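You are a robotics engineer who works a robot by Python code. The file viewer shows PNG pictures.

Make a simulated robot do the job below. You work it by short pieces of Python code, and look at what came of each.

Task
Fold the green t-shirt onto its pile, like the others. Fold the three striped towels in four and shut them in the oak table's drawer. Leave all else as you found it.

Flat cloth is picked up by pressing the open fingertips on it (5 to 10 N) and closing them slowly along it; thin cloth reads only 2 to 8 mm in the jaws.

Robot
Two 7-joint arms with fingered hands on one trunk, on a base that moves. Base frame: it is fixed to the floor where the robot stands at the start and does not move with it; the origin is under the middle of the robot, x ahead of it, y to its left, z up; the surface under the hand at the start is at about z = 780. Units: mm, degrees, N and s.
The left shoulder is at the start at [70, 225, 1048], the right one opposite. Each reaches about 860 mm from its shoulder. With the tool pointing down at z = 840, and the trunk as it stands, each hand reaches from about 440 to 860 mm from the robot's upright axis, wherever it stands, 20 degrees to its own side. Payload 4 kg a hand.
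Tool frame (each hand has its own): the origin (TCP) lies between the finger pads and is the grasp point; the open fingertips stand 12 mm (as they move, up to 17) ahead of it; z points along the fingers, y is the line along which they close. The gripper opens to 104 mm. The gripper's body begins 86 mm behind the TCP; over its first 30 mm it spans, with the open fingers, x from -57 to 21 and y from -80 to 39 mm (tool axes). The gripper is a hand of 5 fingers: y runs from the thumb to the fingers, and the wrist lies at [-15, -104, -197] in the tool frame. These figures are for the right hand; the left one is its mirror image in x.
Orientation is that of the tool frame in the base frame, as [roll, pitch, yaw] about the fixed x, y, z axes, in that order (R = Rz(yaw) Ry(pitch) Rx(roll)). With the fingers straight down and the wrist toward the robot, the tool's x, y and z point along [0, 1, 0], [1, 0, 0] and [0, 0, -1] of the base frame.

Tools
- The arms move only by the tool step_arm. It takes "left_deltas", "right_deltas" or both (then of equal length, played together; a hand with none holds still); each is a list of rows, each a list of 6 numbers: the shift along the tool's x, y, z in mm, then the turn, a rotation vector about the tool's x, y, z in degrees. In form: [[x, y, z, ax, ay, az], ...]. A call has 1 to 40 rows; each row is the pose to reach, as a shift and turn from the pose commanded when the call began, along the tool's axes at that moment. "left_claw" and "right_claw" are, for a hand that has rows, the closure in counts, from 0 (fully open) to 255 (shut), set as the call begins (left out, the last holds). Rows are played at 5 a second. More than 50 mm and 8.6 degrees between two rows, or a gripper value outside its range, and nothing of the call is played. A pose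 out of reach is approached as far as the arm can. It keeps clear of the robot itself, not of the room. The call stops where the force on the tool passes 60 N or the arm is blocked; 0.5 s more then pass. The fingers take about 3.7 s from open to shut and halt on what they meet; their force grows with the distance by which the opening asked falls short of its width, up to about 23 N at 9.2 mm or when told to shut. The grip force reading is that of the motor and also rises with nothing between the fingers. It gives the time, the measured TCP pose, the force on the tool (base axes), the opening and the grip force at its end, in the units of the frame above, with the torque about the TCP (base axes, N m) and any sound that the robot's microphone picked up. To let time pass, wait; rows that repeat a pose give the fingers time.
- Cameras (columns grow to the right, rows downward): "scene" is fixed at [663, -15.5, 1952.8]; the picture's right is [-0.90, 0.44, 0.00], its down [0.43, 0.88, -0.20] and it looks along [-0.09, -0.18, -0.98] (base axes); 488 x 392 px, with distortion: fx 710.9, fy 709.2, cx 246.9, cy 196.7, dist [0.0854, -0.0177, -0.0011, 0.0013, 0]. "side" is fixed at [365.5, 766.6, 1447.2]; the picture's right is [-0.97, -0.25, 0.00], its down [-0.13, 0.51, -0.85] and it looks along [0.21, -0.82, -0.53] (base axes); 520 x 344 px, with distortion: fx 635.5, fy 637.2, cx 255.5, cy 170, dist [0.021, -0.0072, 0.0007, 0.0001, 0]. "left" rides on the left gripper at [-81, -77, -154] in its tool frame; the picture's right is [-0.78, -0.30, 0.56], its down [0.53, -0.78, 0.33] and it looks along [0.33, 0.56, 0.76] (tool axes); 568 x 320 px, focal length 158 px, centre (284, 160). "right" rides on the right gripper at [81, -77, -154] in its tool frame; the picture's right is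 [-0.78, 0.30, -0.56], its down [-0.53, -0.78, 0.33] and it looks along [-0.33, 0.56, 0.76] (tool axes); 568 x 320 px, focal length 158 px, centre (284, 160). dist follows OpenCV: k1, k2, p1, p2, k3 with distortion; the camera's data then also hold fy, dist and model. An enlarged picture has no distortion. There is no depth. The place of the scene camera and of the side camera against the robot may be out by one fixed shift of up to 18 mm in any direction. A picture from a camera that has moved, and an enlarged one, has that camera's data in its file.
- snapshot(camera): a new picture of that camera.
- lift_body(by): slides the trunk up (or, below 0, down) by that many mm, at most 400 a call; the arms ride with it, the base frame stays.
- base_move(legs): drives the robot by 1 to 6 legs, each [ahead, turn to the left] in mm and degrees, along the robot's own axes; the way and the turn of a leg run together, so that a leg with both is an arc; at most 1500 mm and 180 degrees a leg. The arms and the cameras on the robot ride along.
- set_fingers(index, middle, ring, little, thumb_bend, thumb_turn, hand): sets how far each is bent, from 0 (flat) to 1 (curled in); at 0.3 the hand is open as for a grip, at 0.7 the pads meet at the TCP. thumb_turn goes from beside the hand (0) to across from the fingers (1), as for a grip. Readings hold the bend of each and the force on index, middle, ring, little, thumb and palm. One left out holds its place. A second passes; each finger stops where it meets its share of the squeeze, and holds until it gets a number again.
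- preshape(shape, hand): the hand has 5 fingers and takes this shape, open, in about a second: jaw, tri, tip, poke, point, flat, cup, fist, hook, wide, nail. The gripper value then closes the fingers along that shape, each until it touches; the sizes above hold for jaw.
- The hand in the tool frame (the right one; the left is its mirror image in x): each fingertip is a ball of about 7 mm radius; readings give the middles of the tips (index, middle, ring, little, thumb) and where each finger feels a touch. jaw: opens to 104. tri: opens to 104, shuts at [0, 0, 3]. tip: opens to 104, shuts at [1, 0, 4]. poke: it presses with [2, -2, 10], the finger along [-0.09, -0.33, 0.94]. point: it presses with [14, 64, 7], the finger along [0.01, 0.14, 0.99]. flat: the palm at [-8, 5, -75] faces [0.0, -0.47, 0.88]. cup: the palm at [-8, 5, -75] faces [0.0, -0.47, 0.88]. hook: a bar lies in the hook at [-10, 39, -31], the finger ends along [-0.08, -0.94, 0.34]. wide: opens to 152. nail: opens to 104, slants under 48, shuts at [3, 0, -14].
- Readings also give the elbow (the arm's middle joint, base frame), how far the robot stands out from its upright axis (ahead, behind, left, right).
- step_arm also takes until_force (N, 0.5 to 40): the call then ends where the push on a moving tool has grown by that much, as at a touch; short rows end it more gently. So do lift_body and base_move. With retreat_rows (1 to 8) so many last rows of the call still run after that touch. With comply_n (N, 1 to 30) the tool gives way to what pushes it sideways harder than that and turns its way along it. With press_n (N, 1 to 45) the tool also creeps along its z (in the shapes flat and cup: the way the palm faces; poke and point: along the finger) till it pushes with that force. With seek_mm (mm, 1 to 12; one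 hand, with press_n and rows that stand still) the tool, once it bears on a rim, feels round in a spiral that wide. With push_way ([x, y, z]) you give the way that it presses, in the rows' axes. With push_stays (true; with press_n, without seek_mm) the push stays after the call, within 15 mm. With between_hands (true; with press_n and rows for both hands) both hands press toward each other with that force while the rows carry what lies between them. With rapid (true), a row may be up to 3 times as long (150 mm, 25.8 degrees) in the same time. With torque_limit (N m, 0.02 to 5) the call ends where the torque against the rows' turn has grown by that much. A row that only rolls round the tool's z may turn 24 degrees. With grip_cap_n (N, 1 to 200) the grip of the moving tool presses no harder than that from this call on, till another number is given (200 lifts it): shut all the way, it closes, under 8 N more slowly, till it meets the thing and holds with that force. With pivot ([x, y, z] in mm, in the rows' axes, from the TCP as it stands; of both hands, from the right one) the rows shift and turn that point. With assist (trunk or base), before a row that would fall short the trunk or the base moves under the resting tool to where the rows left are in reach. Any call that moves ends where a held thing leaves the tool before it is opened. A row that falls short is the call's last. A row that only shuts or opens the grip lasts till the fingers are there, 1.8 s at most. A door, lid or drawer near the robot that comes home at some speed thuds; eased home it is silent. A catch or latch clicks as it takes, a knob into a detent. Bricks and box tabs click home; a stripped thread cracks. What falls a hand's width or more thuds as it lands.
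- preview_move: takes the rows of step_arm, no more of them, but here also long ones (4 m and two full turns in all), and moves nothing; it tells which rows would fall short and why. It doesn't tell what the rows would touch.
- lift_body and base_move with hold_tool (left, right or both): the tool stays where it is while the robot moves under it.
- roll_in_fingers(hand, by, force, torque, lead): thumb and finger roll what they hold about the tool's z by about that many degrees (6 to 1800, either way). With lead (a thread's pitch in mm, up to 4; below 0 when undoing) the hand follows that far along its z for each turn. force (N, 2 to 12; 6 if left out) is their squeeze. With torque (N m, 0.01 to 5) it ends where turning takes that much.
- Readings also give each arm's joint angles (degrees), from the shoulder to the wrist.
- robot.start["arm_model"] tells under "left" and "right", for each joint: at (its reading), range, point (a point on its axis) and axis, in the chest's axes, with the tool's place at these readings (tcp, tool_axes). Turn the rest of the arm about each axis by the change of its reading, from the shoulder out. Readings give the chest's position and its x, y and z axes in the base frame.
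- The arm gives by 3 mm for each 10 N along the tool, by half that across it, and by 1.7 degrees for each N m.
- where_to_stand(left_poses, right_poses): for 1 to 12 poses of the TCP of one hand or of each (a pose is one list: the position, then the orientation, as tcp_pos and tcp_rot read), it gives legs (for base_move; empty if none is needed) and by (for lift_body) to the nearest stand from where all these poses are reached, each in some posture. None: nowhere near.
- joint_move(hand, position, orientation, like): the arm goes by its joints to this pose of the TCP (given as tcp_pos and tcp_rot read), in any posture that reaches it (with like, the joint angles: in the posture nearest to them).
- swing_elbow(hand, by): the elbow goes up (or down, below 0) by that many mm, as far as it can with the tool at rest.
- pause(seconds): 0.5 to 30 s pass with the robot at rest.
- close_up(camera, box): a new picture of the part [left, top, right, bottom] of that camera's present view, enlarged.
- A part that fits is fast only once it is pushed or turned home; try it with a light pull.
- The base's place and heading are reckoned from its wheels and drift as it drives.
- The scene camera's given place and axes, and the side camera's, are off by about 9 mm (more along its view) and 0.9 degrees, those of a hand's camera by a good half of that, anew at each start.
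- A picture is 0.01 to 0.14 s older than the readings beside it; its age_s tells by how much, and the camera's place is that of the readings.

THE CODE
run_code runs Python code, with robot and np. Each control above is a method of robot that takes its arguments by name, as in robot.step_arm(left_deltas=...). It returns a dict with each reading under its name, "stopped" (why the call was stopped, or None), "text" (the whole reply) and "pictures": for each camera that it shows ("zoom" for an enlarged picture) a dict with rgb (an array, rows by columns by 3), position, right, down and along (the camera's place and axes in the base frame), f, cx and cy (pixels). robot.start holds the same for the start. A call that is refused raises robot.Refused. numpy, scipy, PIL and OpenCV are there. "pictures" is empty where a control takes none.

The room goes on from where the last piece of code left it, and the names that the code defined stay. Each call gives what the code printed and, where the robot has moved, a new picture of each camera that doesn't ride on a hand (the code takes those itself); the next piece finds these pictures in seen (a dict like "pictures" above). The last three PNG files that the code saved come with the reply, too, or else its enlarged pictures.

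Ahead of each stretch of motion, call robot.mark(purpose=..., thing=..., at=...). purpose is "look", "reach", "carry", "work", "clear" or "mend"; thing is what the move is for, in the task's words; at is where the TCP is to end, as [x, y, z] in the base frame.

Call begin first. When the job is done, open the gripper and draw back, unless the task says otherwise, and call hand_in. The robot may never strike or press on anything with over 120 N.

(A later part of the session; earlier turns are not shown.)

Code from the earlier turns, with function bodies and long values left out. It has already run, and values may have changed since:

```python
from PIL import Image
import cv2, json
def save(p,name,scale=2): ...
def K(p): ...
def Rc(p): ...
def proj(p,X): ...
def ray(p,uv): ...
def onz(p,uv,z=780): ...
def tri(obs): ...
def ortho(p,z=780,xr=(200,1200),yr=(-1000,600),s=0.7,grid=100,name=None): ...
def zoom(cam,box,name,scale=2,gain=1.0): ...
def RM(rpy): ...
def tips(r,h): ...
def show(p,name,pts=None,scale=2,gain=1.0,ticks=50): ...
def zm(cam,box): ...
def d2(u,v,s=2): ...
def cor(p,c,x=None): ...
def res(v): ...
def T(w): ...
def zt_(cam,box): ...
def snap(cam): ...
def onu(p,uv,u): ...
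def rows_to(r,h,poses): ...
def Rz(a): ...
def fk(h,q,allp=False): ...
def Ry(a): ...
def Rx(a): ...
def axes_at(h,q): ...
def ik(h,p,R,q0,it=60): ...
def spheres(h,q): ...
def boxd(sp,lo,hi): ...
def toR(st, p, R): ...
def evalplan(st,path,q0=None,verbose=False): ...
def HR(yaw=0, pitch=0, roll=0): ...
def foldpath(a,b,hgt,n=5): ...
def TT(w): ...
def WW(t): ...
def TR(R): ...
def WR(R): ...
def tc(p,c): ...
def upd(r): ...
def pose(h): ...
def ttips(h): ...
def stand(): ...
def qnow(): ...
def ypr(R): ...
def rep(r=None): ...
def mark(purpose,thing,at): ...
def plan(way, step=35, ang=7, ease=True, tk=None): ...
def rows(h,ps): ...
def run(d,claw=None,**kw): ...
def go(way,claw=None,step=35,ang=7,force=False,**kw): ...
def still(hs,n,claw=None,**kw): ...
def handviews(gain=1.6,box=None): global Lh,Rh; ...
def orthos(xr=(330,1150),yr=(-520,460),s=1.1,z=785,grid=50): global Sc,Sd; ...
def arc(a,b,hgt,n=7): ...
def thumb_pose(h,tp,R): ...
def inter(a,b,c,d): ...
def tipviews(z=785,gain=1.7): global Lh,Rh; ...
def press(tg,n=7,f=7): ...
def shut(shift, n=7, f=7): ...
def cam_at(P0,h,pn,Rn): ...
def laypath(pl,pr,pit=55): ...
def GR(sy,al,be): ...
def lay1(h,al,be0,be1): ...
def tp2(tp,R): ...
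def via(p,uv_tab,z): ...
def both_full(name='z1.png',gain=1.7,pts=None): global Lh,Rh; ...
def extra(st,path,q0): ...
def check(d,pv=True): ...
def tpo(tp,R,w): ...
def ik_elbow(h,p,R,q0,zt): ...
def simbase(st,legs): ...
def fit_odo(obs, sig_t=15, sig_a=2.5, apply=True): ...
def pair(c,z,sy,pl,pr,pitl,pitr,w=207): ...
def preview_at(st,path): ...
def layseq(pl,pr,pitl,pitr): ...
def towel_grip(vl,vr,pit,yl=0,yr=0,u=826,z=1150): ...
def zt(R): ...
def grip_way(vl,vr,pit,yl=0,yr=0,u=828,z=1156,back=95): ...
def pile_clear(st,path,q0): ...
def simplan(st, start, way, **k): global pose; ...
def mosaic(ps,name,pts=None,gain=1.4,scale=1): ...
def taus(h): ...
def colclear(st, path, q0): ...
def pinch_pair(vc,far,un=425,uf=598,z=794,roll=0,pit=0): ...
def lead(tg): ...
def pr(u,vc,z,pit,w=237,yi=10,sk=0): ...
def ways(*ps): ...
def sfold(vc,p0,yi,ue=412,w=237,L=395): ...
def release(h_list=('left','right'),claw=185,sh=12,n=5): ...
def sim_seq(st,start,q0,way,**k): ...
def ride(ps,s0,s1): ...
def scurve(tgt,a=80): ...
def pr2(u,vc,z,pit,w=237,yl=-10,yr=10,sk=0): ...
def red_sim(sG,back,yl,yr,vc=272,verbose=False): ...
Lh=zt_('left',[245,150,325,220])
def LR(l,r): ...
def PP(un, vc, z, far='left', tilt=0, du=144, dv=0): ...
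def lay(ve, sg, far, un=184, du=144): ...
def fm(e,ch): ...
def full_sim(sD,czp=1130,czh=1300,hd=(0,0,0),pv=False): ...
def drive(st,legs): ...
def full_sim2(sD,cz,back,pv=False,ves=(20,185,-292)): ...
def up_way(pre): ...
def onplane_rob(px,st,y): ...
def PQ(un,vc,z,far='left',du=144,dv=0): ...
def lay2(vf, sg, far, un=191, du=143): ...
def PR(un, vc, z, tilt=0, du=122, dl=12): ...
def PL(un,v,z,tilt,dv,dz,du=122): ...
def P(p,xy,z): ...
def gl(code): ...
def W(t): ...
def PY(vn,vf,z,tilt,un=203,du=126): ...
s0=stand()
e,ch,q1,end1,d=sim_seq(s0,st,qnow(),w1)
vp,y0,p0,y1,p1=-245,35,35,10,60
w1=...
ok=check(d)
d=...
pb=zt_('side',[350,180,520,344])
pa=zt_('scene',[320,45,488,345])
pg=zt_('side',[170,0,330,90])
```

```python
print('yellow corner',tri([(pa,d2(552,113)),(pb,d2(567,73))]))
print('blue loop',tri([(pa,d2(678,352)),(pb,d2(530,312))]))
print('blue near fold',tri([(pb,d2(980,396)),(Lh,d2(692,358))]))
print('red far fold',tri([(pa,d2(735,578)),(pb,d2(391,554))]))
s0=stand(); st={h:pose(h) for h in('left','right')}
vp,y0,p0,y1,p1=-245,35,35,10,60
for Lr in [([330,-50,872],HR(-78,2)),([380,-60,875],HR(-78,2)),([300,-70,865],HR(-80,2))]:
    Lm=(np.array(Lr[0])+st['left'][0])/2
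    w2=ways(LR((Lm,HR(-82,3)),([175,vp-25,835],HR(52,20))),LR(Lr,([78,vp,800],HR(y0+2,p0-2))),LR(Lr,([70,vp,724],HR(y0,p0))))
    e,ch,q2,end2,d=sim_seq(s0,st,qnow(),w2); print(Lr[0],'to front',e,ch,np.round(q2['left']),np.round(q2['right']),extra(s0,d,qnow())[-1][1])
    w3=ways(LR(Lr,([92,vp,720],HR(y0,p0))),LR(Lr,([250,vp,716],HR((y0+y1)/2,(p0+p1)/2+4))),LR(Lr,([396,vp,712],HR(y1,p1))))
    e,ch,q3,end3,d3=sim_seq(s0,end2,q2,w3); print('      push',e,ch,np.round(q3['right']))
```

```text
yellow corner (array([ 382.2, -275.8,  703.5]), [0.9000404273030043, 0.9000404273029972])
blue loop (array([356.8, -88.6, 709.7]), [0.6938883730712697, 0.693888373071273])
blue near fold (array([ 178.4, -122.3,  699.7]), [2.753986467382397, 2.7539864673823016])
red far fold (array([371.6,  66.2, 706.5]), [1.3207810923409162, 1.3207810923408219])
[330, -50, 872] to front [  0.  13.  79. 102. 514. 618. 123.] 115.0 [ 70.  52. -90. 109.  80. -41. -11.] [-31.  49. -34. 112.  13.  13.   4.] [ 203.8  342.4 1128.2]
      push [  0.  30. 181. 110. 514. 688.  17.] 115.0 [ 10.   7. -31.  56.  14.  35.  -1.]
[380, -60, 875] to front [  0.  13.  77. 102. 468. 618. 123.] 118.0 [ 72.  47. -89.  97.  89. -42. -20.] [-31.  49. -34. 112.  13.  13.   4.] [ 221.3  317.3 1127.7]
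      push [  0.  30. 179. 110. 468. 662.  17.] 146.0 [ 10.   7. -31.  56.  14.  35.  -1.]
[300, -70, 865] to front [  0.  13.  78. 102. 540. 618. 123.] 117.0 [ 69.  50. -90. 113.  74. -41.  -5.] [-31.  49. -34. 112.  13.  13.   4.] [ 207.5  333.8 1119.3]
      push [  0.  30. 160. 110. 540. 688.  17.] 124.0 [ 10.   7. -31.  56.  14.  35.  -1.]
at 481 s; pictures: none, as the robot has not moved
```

```python
Lr=pose('left')
for vp,y0,p0,y1,p1 in [(-270,18,38,4,62),(-280,12,38,2,62),(-255,22,36,4,62)]:
    w2=ways(LR(Lr,([200,vp-25,838],HR(50,15))),LR(Lr,([85,vp-5,805],HR(y0+5,p0-4))),LR(Lr,([72,vp,724],HR(y0,p0))))
    e,ch,q2,end2,d=sim_seq(s0,st,qnow(),w2); print((vp,y0,p0),'to front',e,ch,np.round(q2['right']))
    w3=ways(LR(Lr,([92,vp,720],HR(y0,p0))),LR(Lr,([250,vp,716],HR((y0+y1)/2,(p0+p1)/2+4))),LR(Lr,([396,vp,712],HR(y1,p1))))
    e,ch,q3,end3,d3=sim_seq(s0,end2,q2,w3); print('      push',e,ch,np.round(q3['right']))
    full={'right':d['right']+d3['right']}
    k=int(np.ceil(len(full['right'])/40))
    print([l[:200] for l in robot.preview_move(right_deltas=rows('right',full['right'][::-1][::k][::-1]))['text'].split('\n') if 'fingertips' not in l])
    # nearest approach of the hand to the front panel on the way down
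    pts=np.array([[6,7,4,7],[-11,7,4,7],[-27,8,0,7],[-42,10,-12,7],[0,-8,3,7],[8,45,-40,10],[-12,48,-40,10],[-32,45,-42,10],[-50,38,-48,9]],float)
    print('   panel gap',[int(boxd(np.c_[p+pts[:,:3]@R.T,pts[:,3]],[106,-333,673],[146,301,754])) for p,R in d['right']])
    p,R=d3['right'][-1]; S=np.c_[p+pts[:,:3]@R.T,pts[:,3]]; print('   end: front reach',np.round(S[:,0]+S[:,3]),'top edge gap',boxd(S,[402,-481,756],[1090,450,781]))
```

```text
(-270, 18, 38) to front [  0.  12.  84.  79. 555. 614. 122.] 111.0 [-46.  26. -12. 112. -21.  16.  28.]
      push [  0.  19. 142.  88. 607. 691.  21.] 108.0 [  7.  -4.  -6.  55. -17.  38.  12.]
['every row is in reach']
   panel gap [173, 155, 133, 111, 91, 73, 63, 56, 48, 43, 27, 11, 12]
   end: front reach [409. 411. 409. 400. 402. 391. 394. 392. 384.] top edge gap 7.9150516156349795
(-280, 12, 38) to front [  0.  11.  85.  74. 555. 612. 121.] 111.0 [-48.  19.  -8. 112. -26.  16.  30.]
      push [  0.  17. 144.  76. 607. 692.  22.] 108.0 [  6.  -6.  -2.  55. -20.  39.  13.]
['every row is in reach']
   panel gap [173, 154, 133, 112, 93, 76, 65, 60, 53, 48, 43, 27, 13, 15]
   end: front reach [410. 410. 408. 399. 402. 392. 394. 391. 382.] top edge gap 8.356687518304284
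(-255, 22, 36) to front [  0.  11.  82.  76. 552. 618. 121.] 111.0 [-44.  29. -15. 113. -27.  12.  34.]
      push [  0.  16. 135.  74. 607. 691.  21.] 108.0 [  6.  -7.  -4.  55. -21.  39.  12.]
['every row is in reach']
   panel gap [175, 158, 138, 117, 96, 77, 63, 56, 48, 42, 24, 9, 10]
   end: front reach [409. 411. 409. 400. 402. 391. 394. 392. 384.] top edge gap 7.9150516156349795
at 481 s; pictures: scene, side
```

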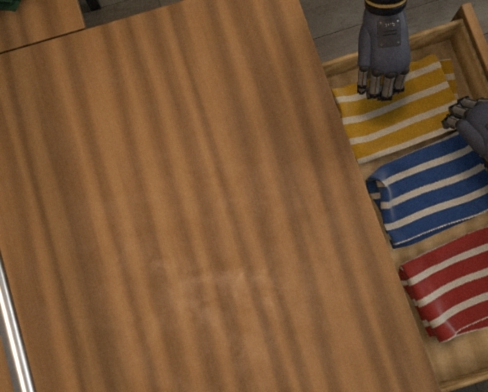

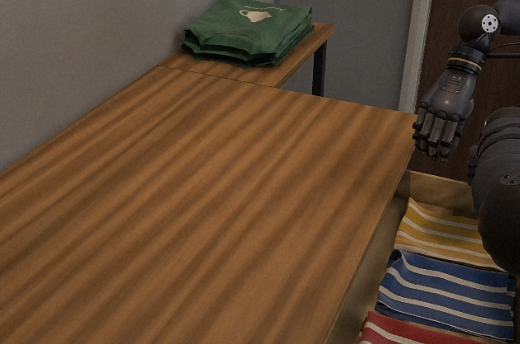

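```python
vp,y0,p0,y1,p1=-270,18,38,4,62
w2={'right':[([200,vp-25,838],HR(50,15)),([84,vp-5,805],HR(y0+5,p0-4)),([70,vp,724],HR(y0,p0))]}
d=plan(w2,step=38); q=qnow()['right']; E=[]
for p,R in d['right']:
    q,e=ik('right',*toR(s0,p,R),q); t_,R_,ps_,ax_=axes_at('right',q); E.append(Rz(s0[2])@ps_[3]+[s0[0],s0[1],s0[3]])
E=np.array(E); print(np.round(E[::2]),np.round(E[-1]))
Lh=snap('left'); show(Lh,'z1.png',np.vstack([E[-1]*[1,1,0],E[-1]*[1,1,0]+[-120,-120,0],E[-1]*[1,1,0.5],E[-1]]),gain=1.7)
```

```text
[[  44. -539. 1092.]
 [ -26. -582. 1095.]
 [ -98. -607. 1107.]
 [-183. -604. 1092.]
 [-307. -537. 1042.]
 [-373. -448. 1013.]
 [-378. -387.  982.]] [-378. -387.  982.]
at 481 s; pictures: z1.png
```

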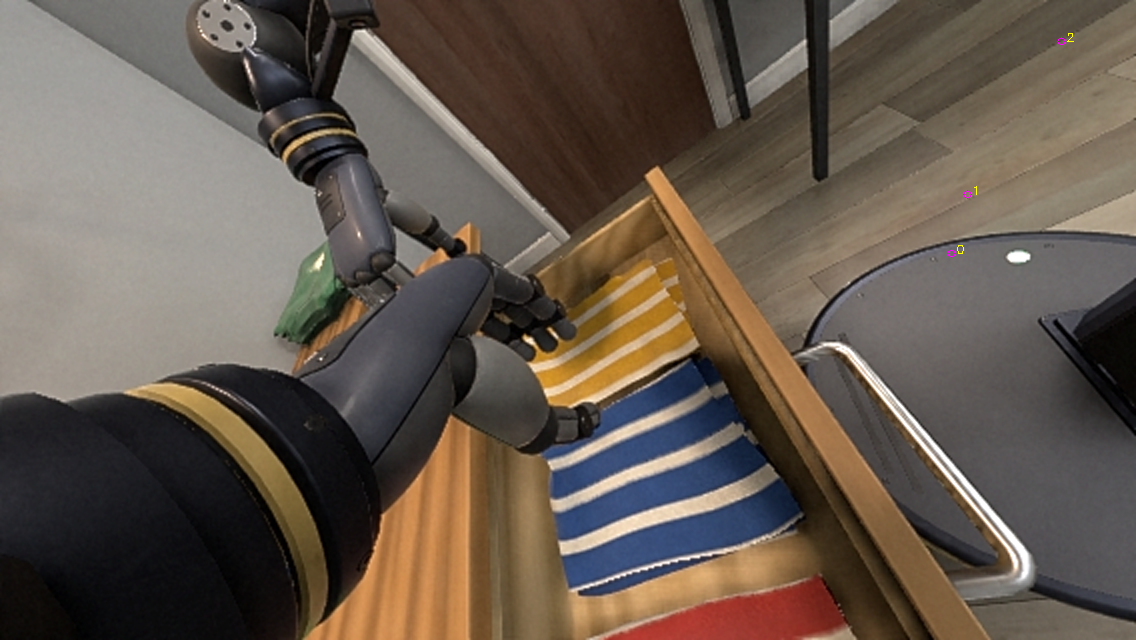

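```python
lg=P(Lh,(821,180),0); print(lg, 'min gap to elbow', np.min(np.linalg.norm(E[:,:2]-lg[:2],axis=1)))
if np.min(np.linalg.norm(E[:,:2]-lg[:2],axis=1))>190:
    mark('reach',"oak table's drawer",[70,vp,724])
    r=go(w2,claw=255,step=38)
    both_full()
    orthos(xr=(100,460),yr=(-350,320),s=1.6,z=695)
```

```text
[-334. -778.    0.] min gap to elbow 217.13730058947428
rows 13 err,jm,aa,body,towel,wall,table [  0.   11.5  84.3  78.3 554.1 614.1 121.3] chimney [116. 115. 114. 113. 112. 112. 111.] Lelbow end [ 192.6  343.4 1099. ]
['every row is in reach']
t 484.2 stopped None stand [-167.9  -59.5  -12.7 1200.8]
left [224.9 -80.9 849.8] [-86.1   4.9   0. ] F [-1.2, 0.3, 2.5] w 42.2 g 0.0 ff [0.0, 0.0, 0.0, 0.1, 0.0, 0.0] elb [ 203.1  339.7 1117. ]
right [  70.5 -270.3  723.2] [18.  37.9 -0.2] F [-6.4, -1.9, 1.8] w 0.0 g 2.7 ff [0.0, 0.0, 0.0, 0.0, 0.1, 0.0] elb [-377.6 -387.6  981. ]
at 484 s; pictures: scene, side, z1.png, o1.png, o2.png
```

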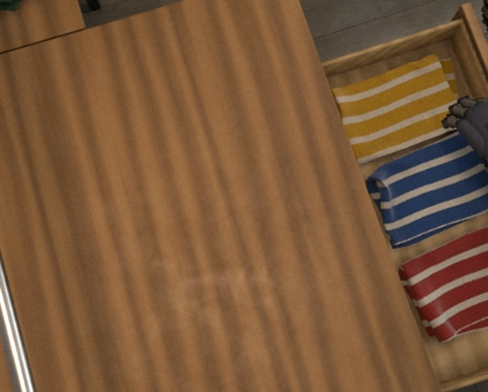

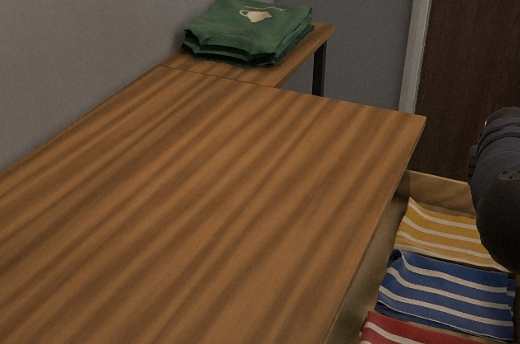

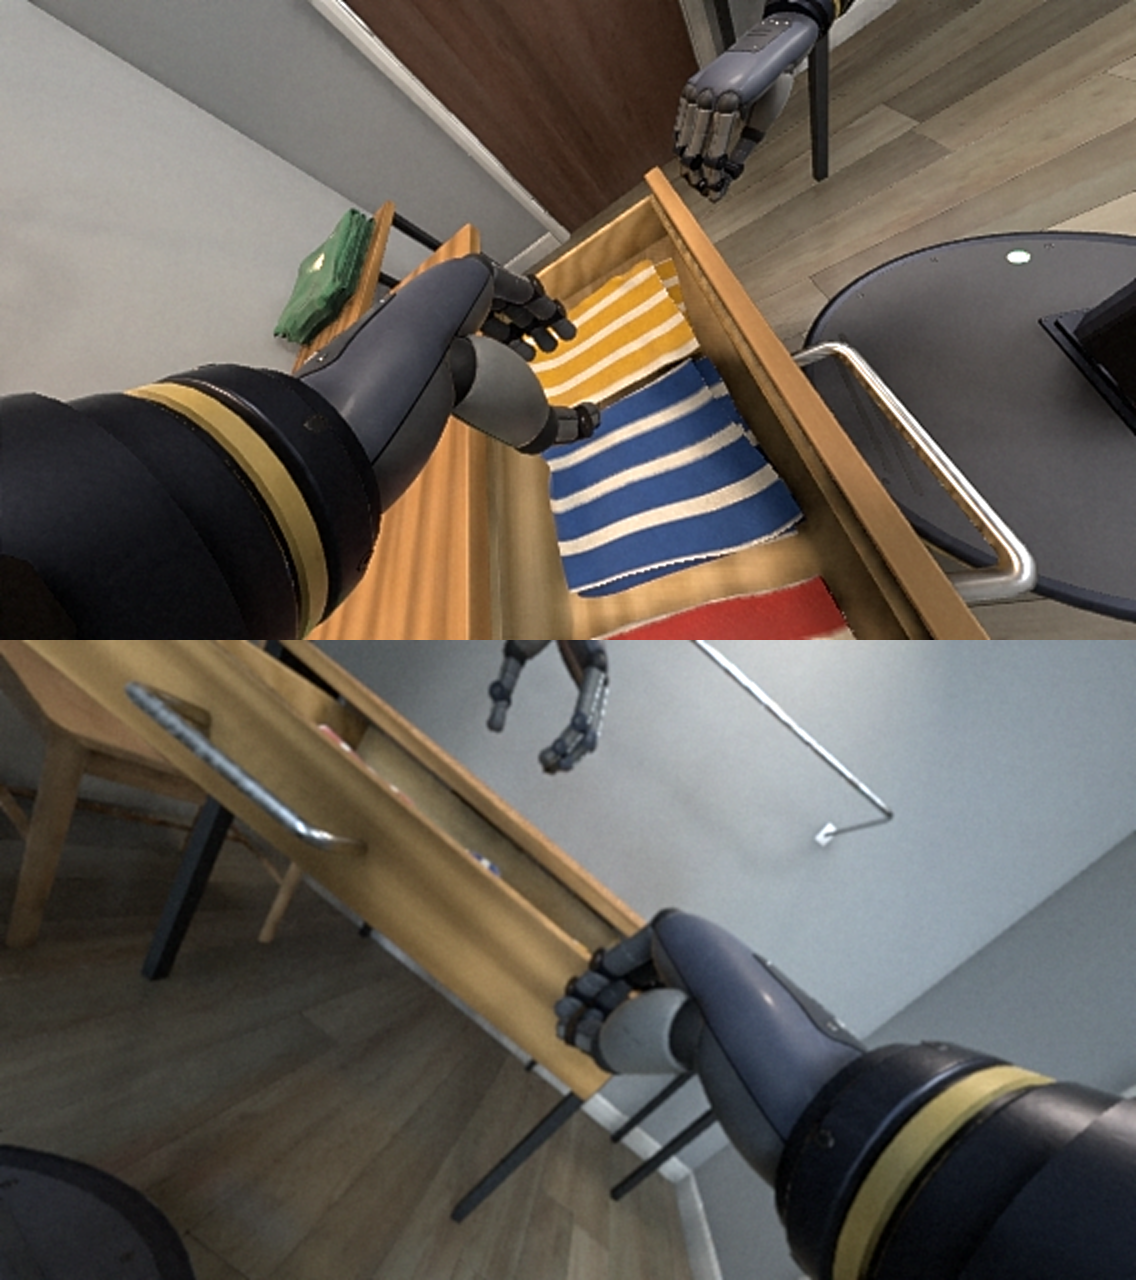

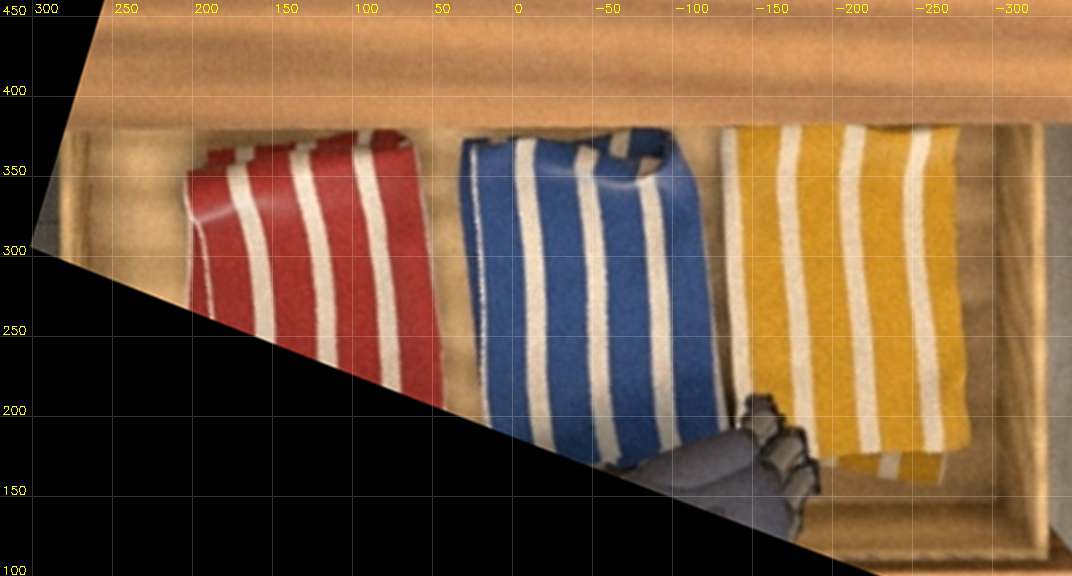

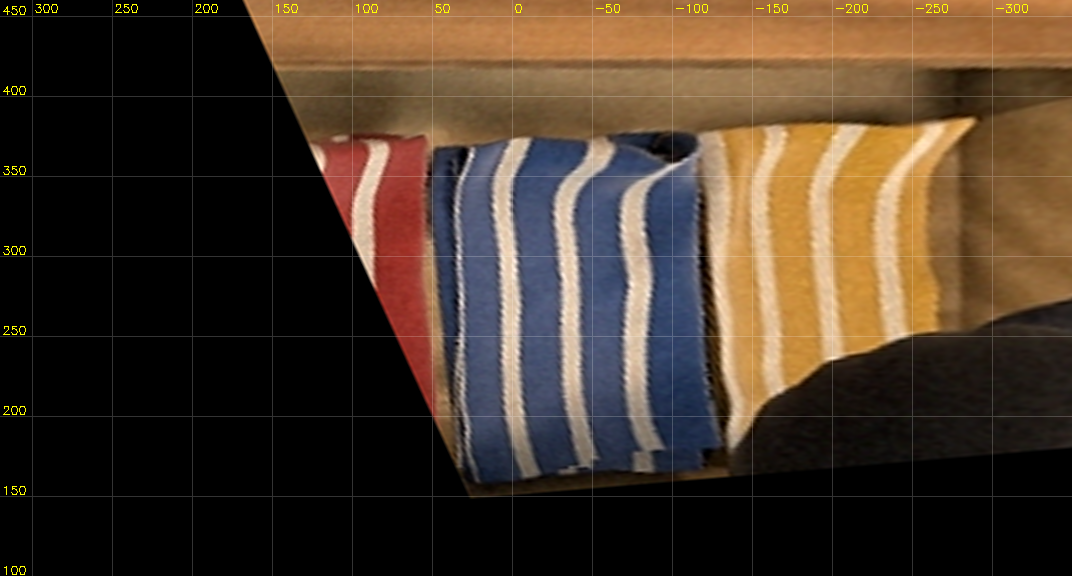

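```python
def pushpose(u):
    s=np.clip((u-90)/(340-90),0,1)
    return (np.array([u,-270+8*s,723-11*s]),HR(18-14*s,38+24*s))
us=[77,83,88,93,99,107,118,133,151,171,191,211,231,251,271,291,310,328,343,355,364,371,375]
d={'right':[pushpose(u) for u in us]}; ok=check(d)
if ok:
    mark('work',"oak table's drawer",[395,-262,712])
    r=run(d); rep(r)
    both_full()
```

```text
rows 23 err,jm,aa,body,towel,wall,table [  0.   20.  141.5  75.3 605.2 712.3  42.1] chimney [119. 117. 115. 114. 112. 111. 110. 109.] Lelbow end [ 189.7  343.8 1091.3]
['every row is in reach']
t 489.3 stopped None stand [-169.5  -59.4  -12.7 1201.7]
left [223.7 -80.9 850.3] [-86.1   4.9   0.1] F [-2.0, 1.4, 1.4] w 42.2 g 0.1 ff [0.0, 0.0, 0.1, 0.0, 0.0, 0.0] elb [ 203.1  339.7 1117. ]
right [ 370.5 -262.9  713.9] [ 3.9 62.   0. ] F [-18.4, -0.8, -0.7] w 0.4 g 2.8 ff [8.5, 2.3, 0.6, 0.1, 0.0, 0.0] elb [-117.4 -289.4  873. ]
at 489 s; pictures: scene, side, z1.png
```

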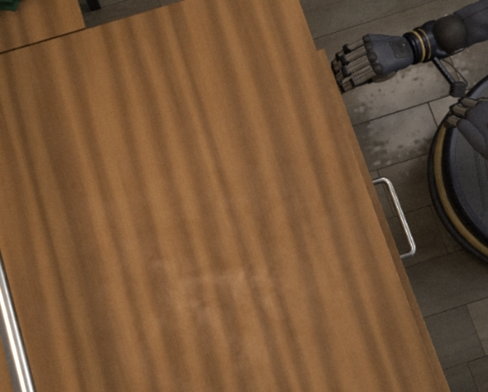

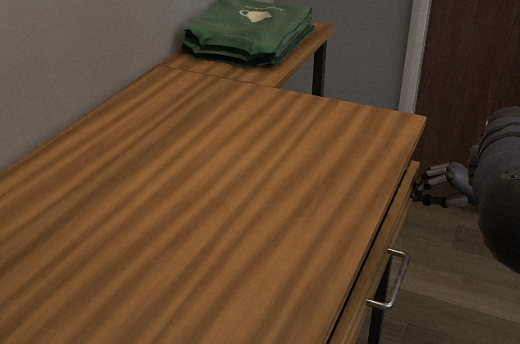

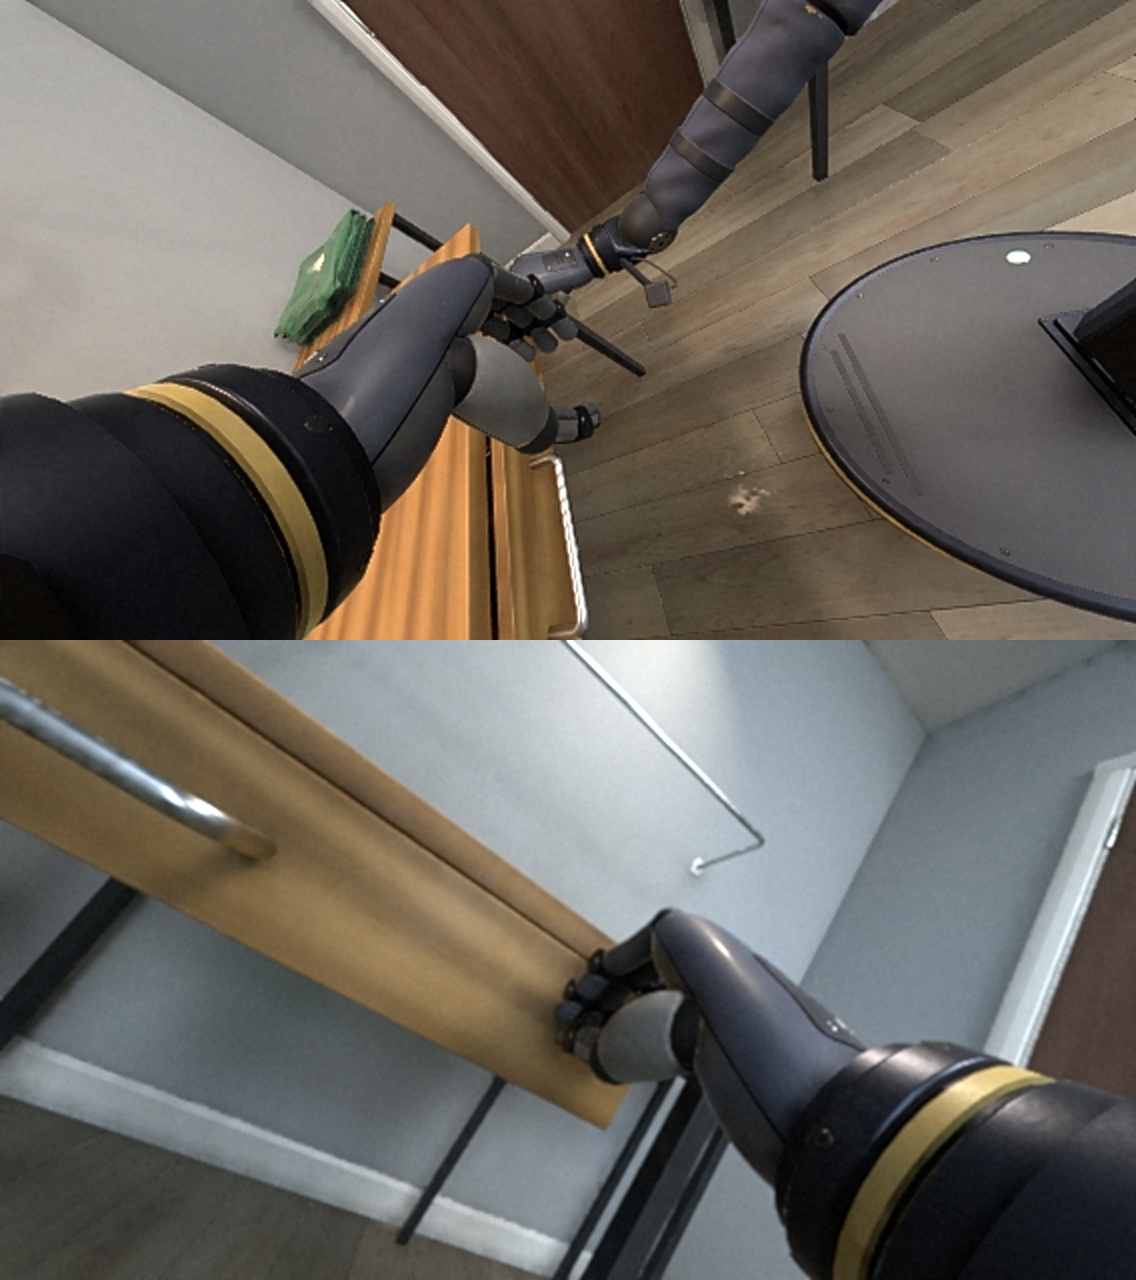

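```python
p,R=pose('right'); dirn=R.T@np.array([1,0,0.])
steps=[4,8,12,15,18,20.5,23,25,27,29,31,33,35,37]
r=upd(robot.step_arm(right_deltas=[[*(dirn*s),0,0,0] for s in steps],until_force=10)); rep(r); print(r['text'][:400])
pb=zt_('side',[330,110,470,344]); show(pb,'z1.png',gain=2.0)
pa=zt_('scene',[290,20,470,300]); show(pa,'z2.png',gain=1.9)
both_full('z3.png')
```

```text
t 492.5 stopped stopped in row 14 (right hand): the force on the tool changed by as much as was asked; the commanded pose now lies on the row's line, as far along as the tool got stand [-169.5  -59.5  -12.6 1201.7]
left [223.8 -80.7 850.4] [-86.1   4.9   0.1] F [-0.3, -0.1, 0.5] w 42.2 g 0.2 ff [0.0, 0.0, 0.1, 0.1, 0.0, 0.1] elb [ 203.1  339.7 1117. ]
right [ 398.  -262.7  713.1] [ 4. 62. -0.] F [-14.4, -0.1, -1.4] w 1.2 g 2.8 ff [7.6, 1.4, 0.1, 0.0, 0.1, 0.0] elb [ -86.8 -296.3  877. ]
!! heard: thud
time_s: 492.5
left_tcp_pos: [194.5, -123.8, 850.4]
left_tcp_rot: [175.1, -0.1, -5.8]
left_contact_force: [-0.3, -0.1, 0.5]
left_ft_torque: [-0.14, -0.12, 0.03]
left_width: 42.2
left_gripper_force: 0.2
left_shape: jaw
left_bend: [0.54, 0.53, 0.54, 0.53, 0.54, 1.0]
left_finger forces: [0.0, 0.0, 0.1, 0.1, 0.0, 0.1]
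left_fingertips: [[-6.3, 27.3, 4.2], [11.0, 28.5, 3.8], [27.1, 28.8, -0.1], [42.4, 31
at 492 s; pictures: scene, side, z1.png, z2.png, z3.png
```

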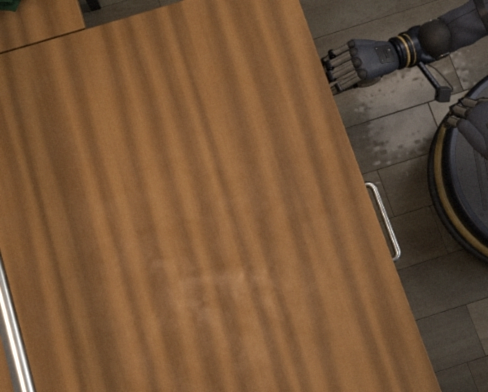

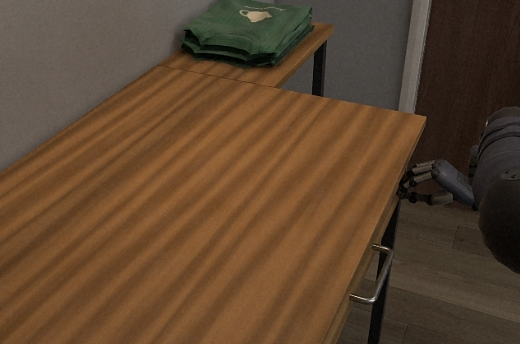

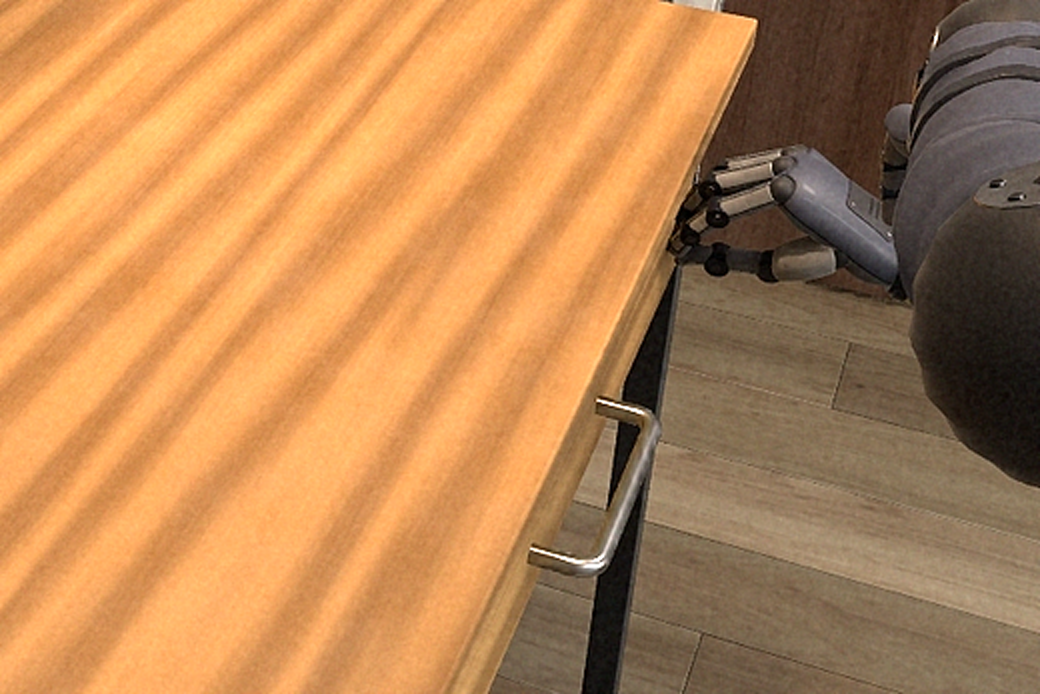

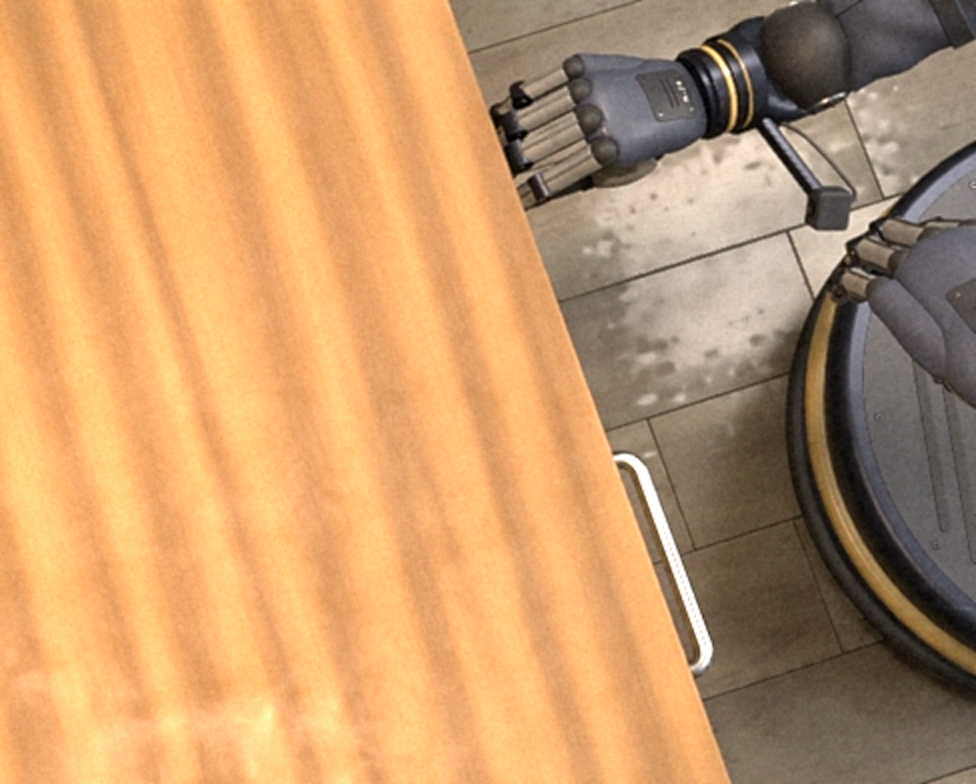

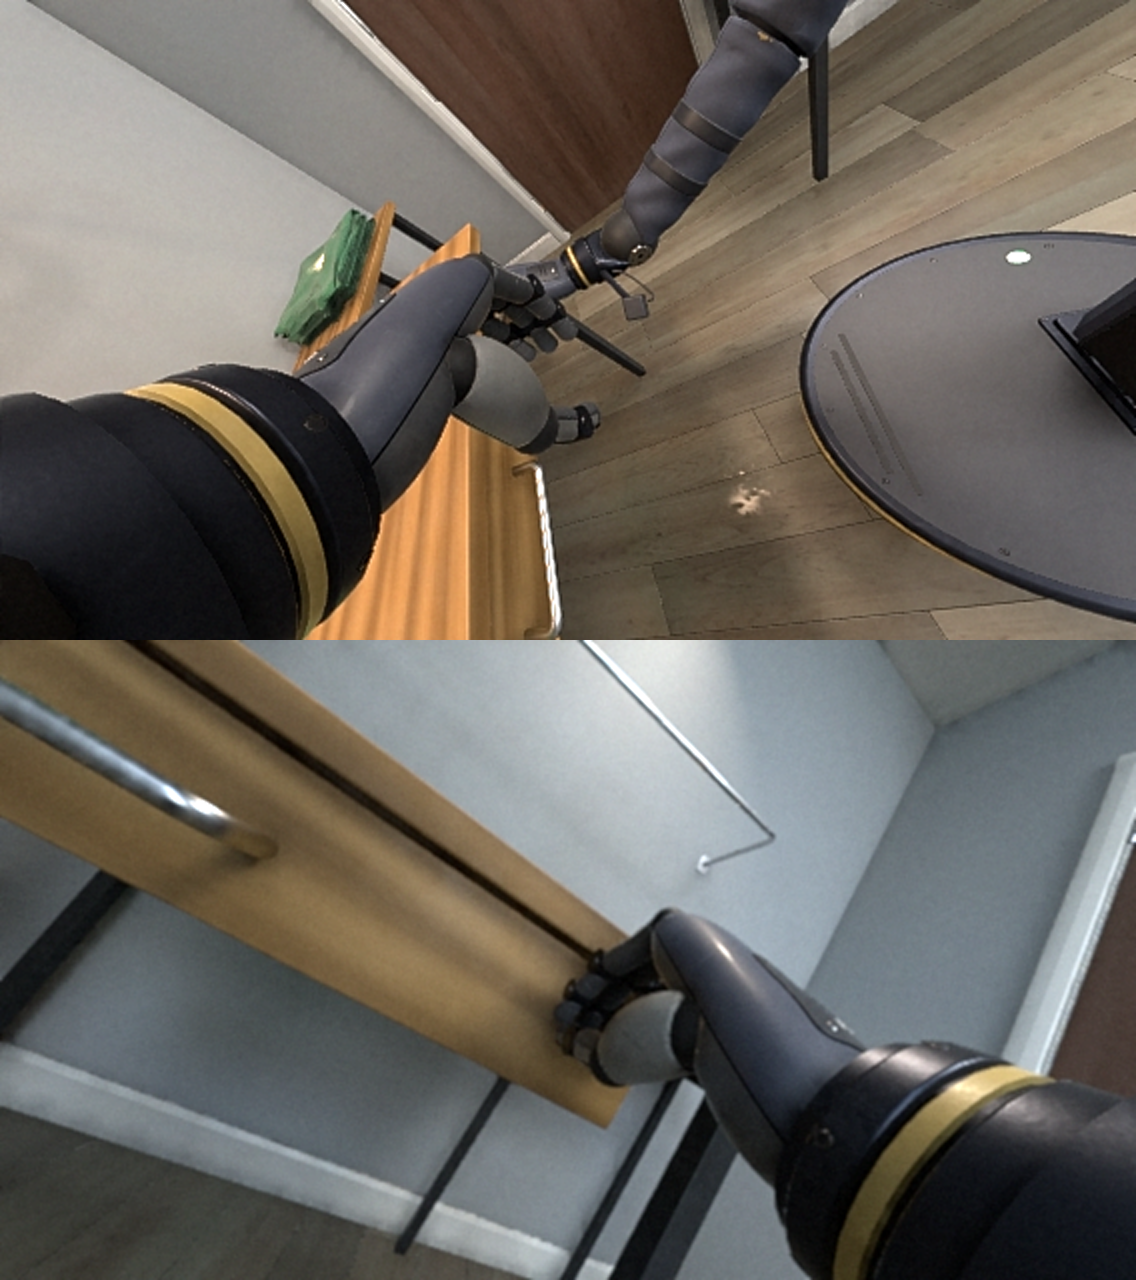

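```python
Lr=pose('left')
w=ways(LR(Lr,([345,-270,722],HR(5,60))),LR(Lr,([255,-310,790],HR(10,46))))
d=plan(w,step=22); ok=check(d)
if ok:
    mark('clear',"oak table's drawer",[255,-310,790])
    r=run(d,claw=0); rep(r)
S0=robot.start['pictures']; print(list(S0))
now={c:snap(c) for c in('scene','side')}
ims=[]
for c,b in(('scene',(340,150,430,290)),('side',(330,200,420,340))):
    for p in(S0[c],now[c]):
        ims.append(cv2.resize(np.clip(p['rgb'][b[1]:b[3],b[0]:b[2]]*1.9,0,255).astype(np.uint8),None,fx=3.5,fy=3.5,interpolation=cv2.INTER_CUBIC))
Image.fromarray(np.hstack(ims)).save('z1.png')
Image.fromarray(np.vstack([np.hstack([np.clip(S0['scene']['rgb']*1.6,0,255),np.clip(now['scene']['rgb']*1.6,0,255),np.zeros((392,64,3))]),np.hstack([np.clip(S0['side']['rgb']*1.6,0,255),np.clip(now['side']['rgb']*1.6,0,255)])]).astype(np.uint8)).save('z2.png')
both_full('z3.png')
```

```text
rows 9 err,jm,aa,body,towel,wall,table [  0.   21.3 138.4  99.  606.7 704.5  34.2] chimney [118. 117. 116. 116. 115. 115. 114. 114. 113.] Lelbow end [ 195.   342.2 1105.3]
['every row is in reach']
t 494.8 stopped None stand [-168.1  -59.2  -12.7 1201.7]
left [224.7 -80.7 849.8] [-86.1   4.9   0. ] F [0.1, 1.8, 1.9] w 98.2 g 0.1 ff [0.0, 0.1, 0.1, 0.0, 0.0, 0.1] elb [ 203.1  339.7 1117. ]
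right [ 258.2 -309.7  789.8] [10.2 46.   0. ] F [-3.7, -0.5, -4.6] w 100.2 g 0.0 ff [0.0, 0.0, 0.0, 0.1, 0.0, 0.1] elb [-251.9 -410.8  910. ]
['scene', 'right', 'left', 'side']
at 495 s; pictures: scene, side, z1.png, z2.png, z3.png
```

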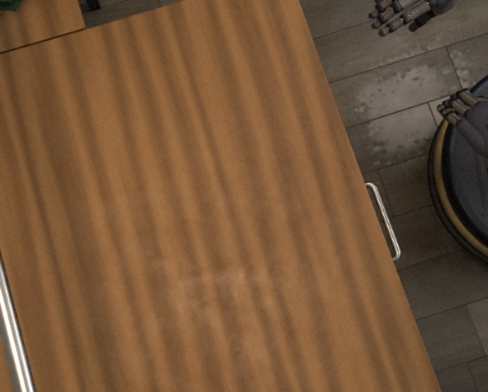

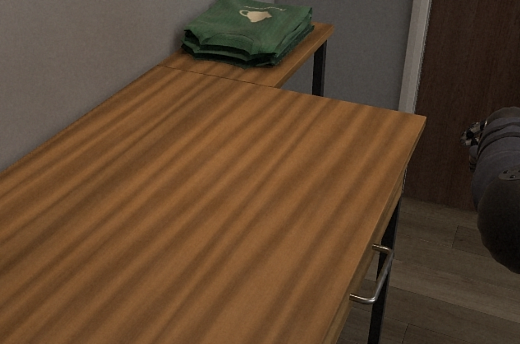

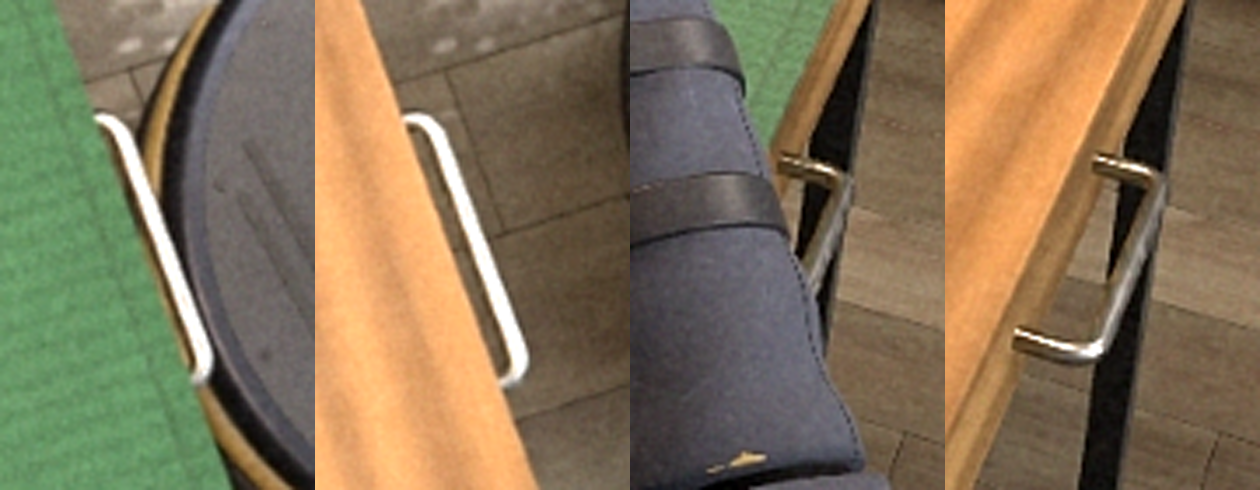

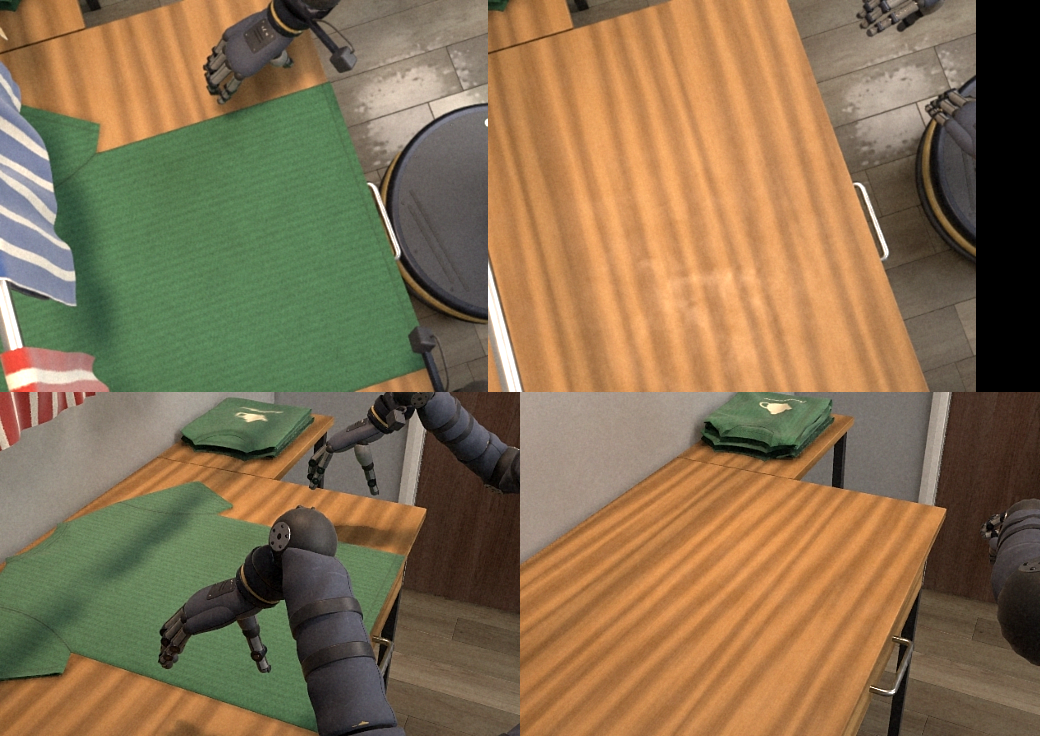

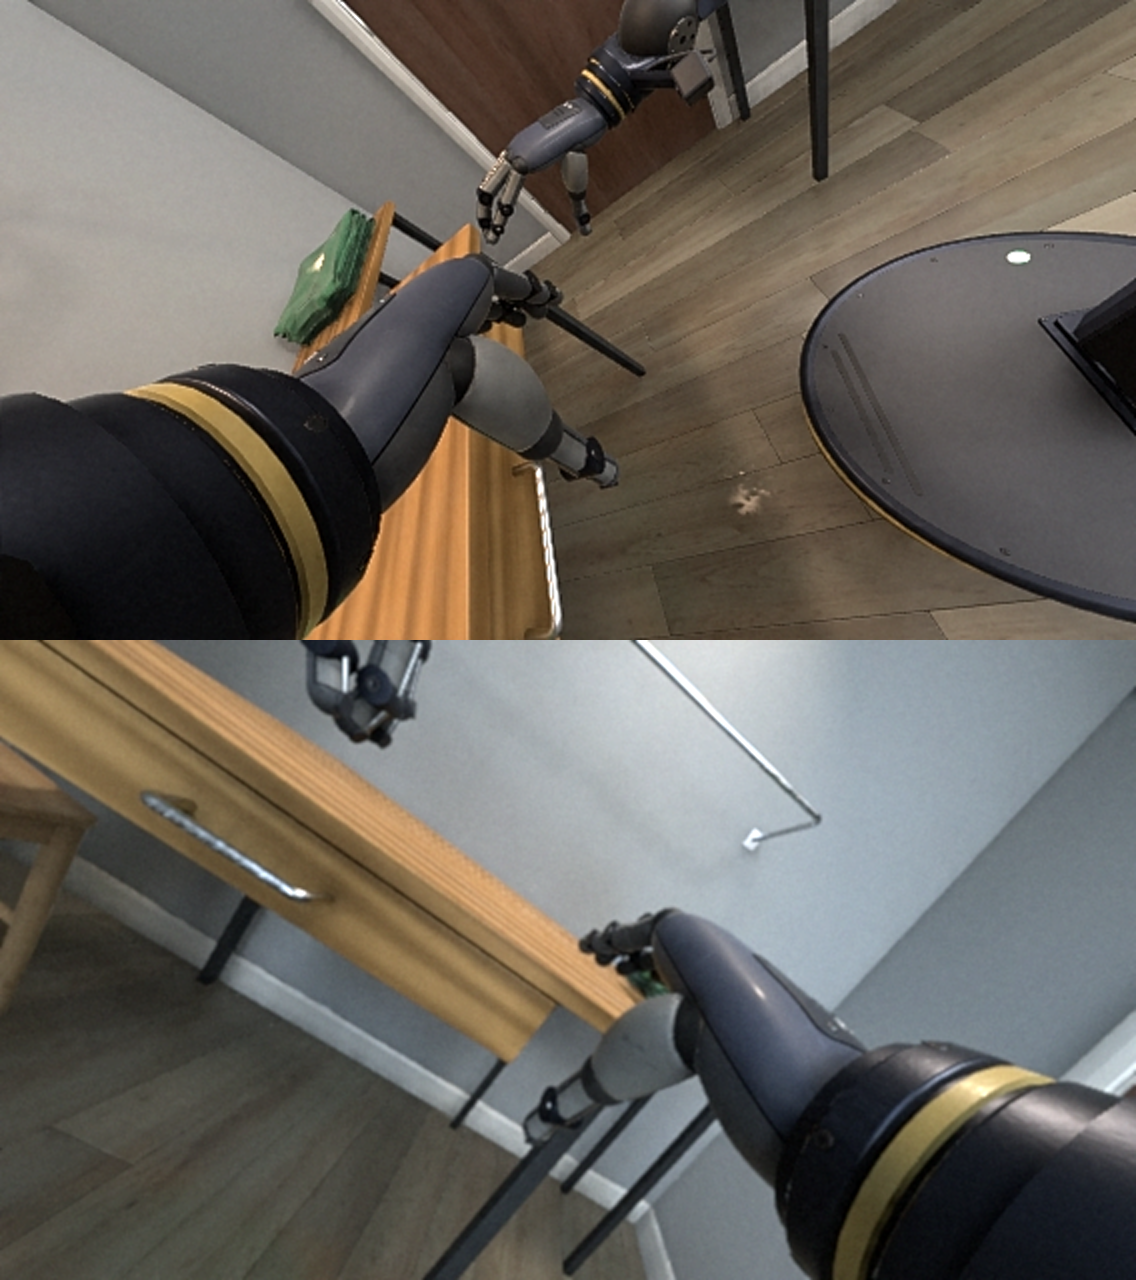

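Request:
hand_in()

```text
Handed in.
```

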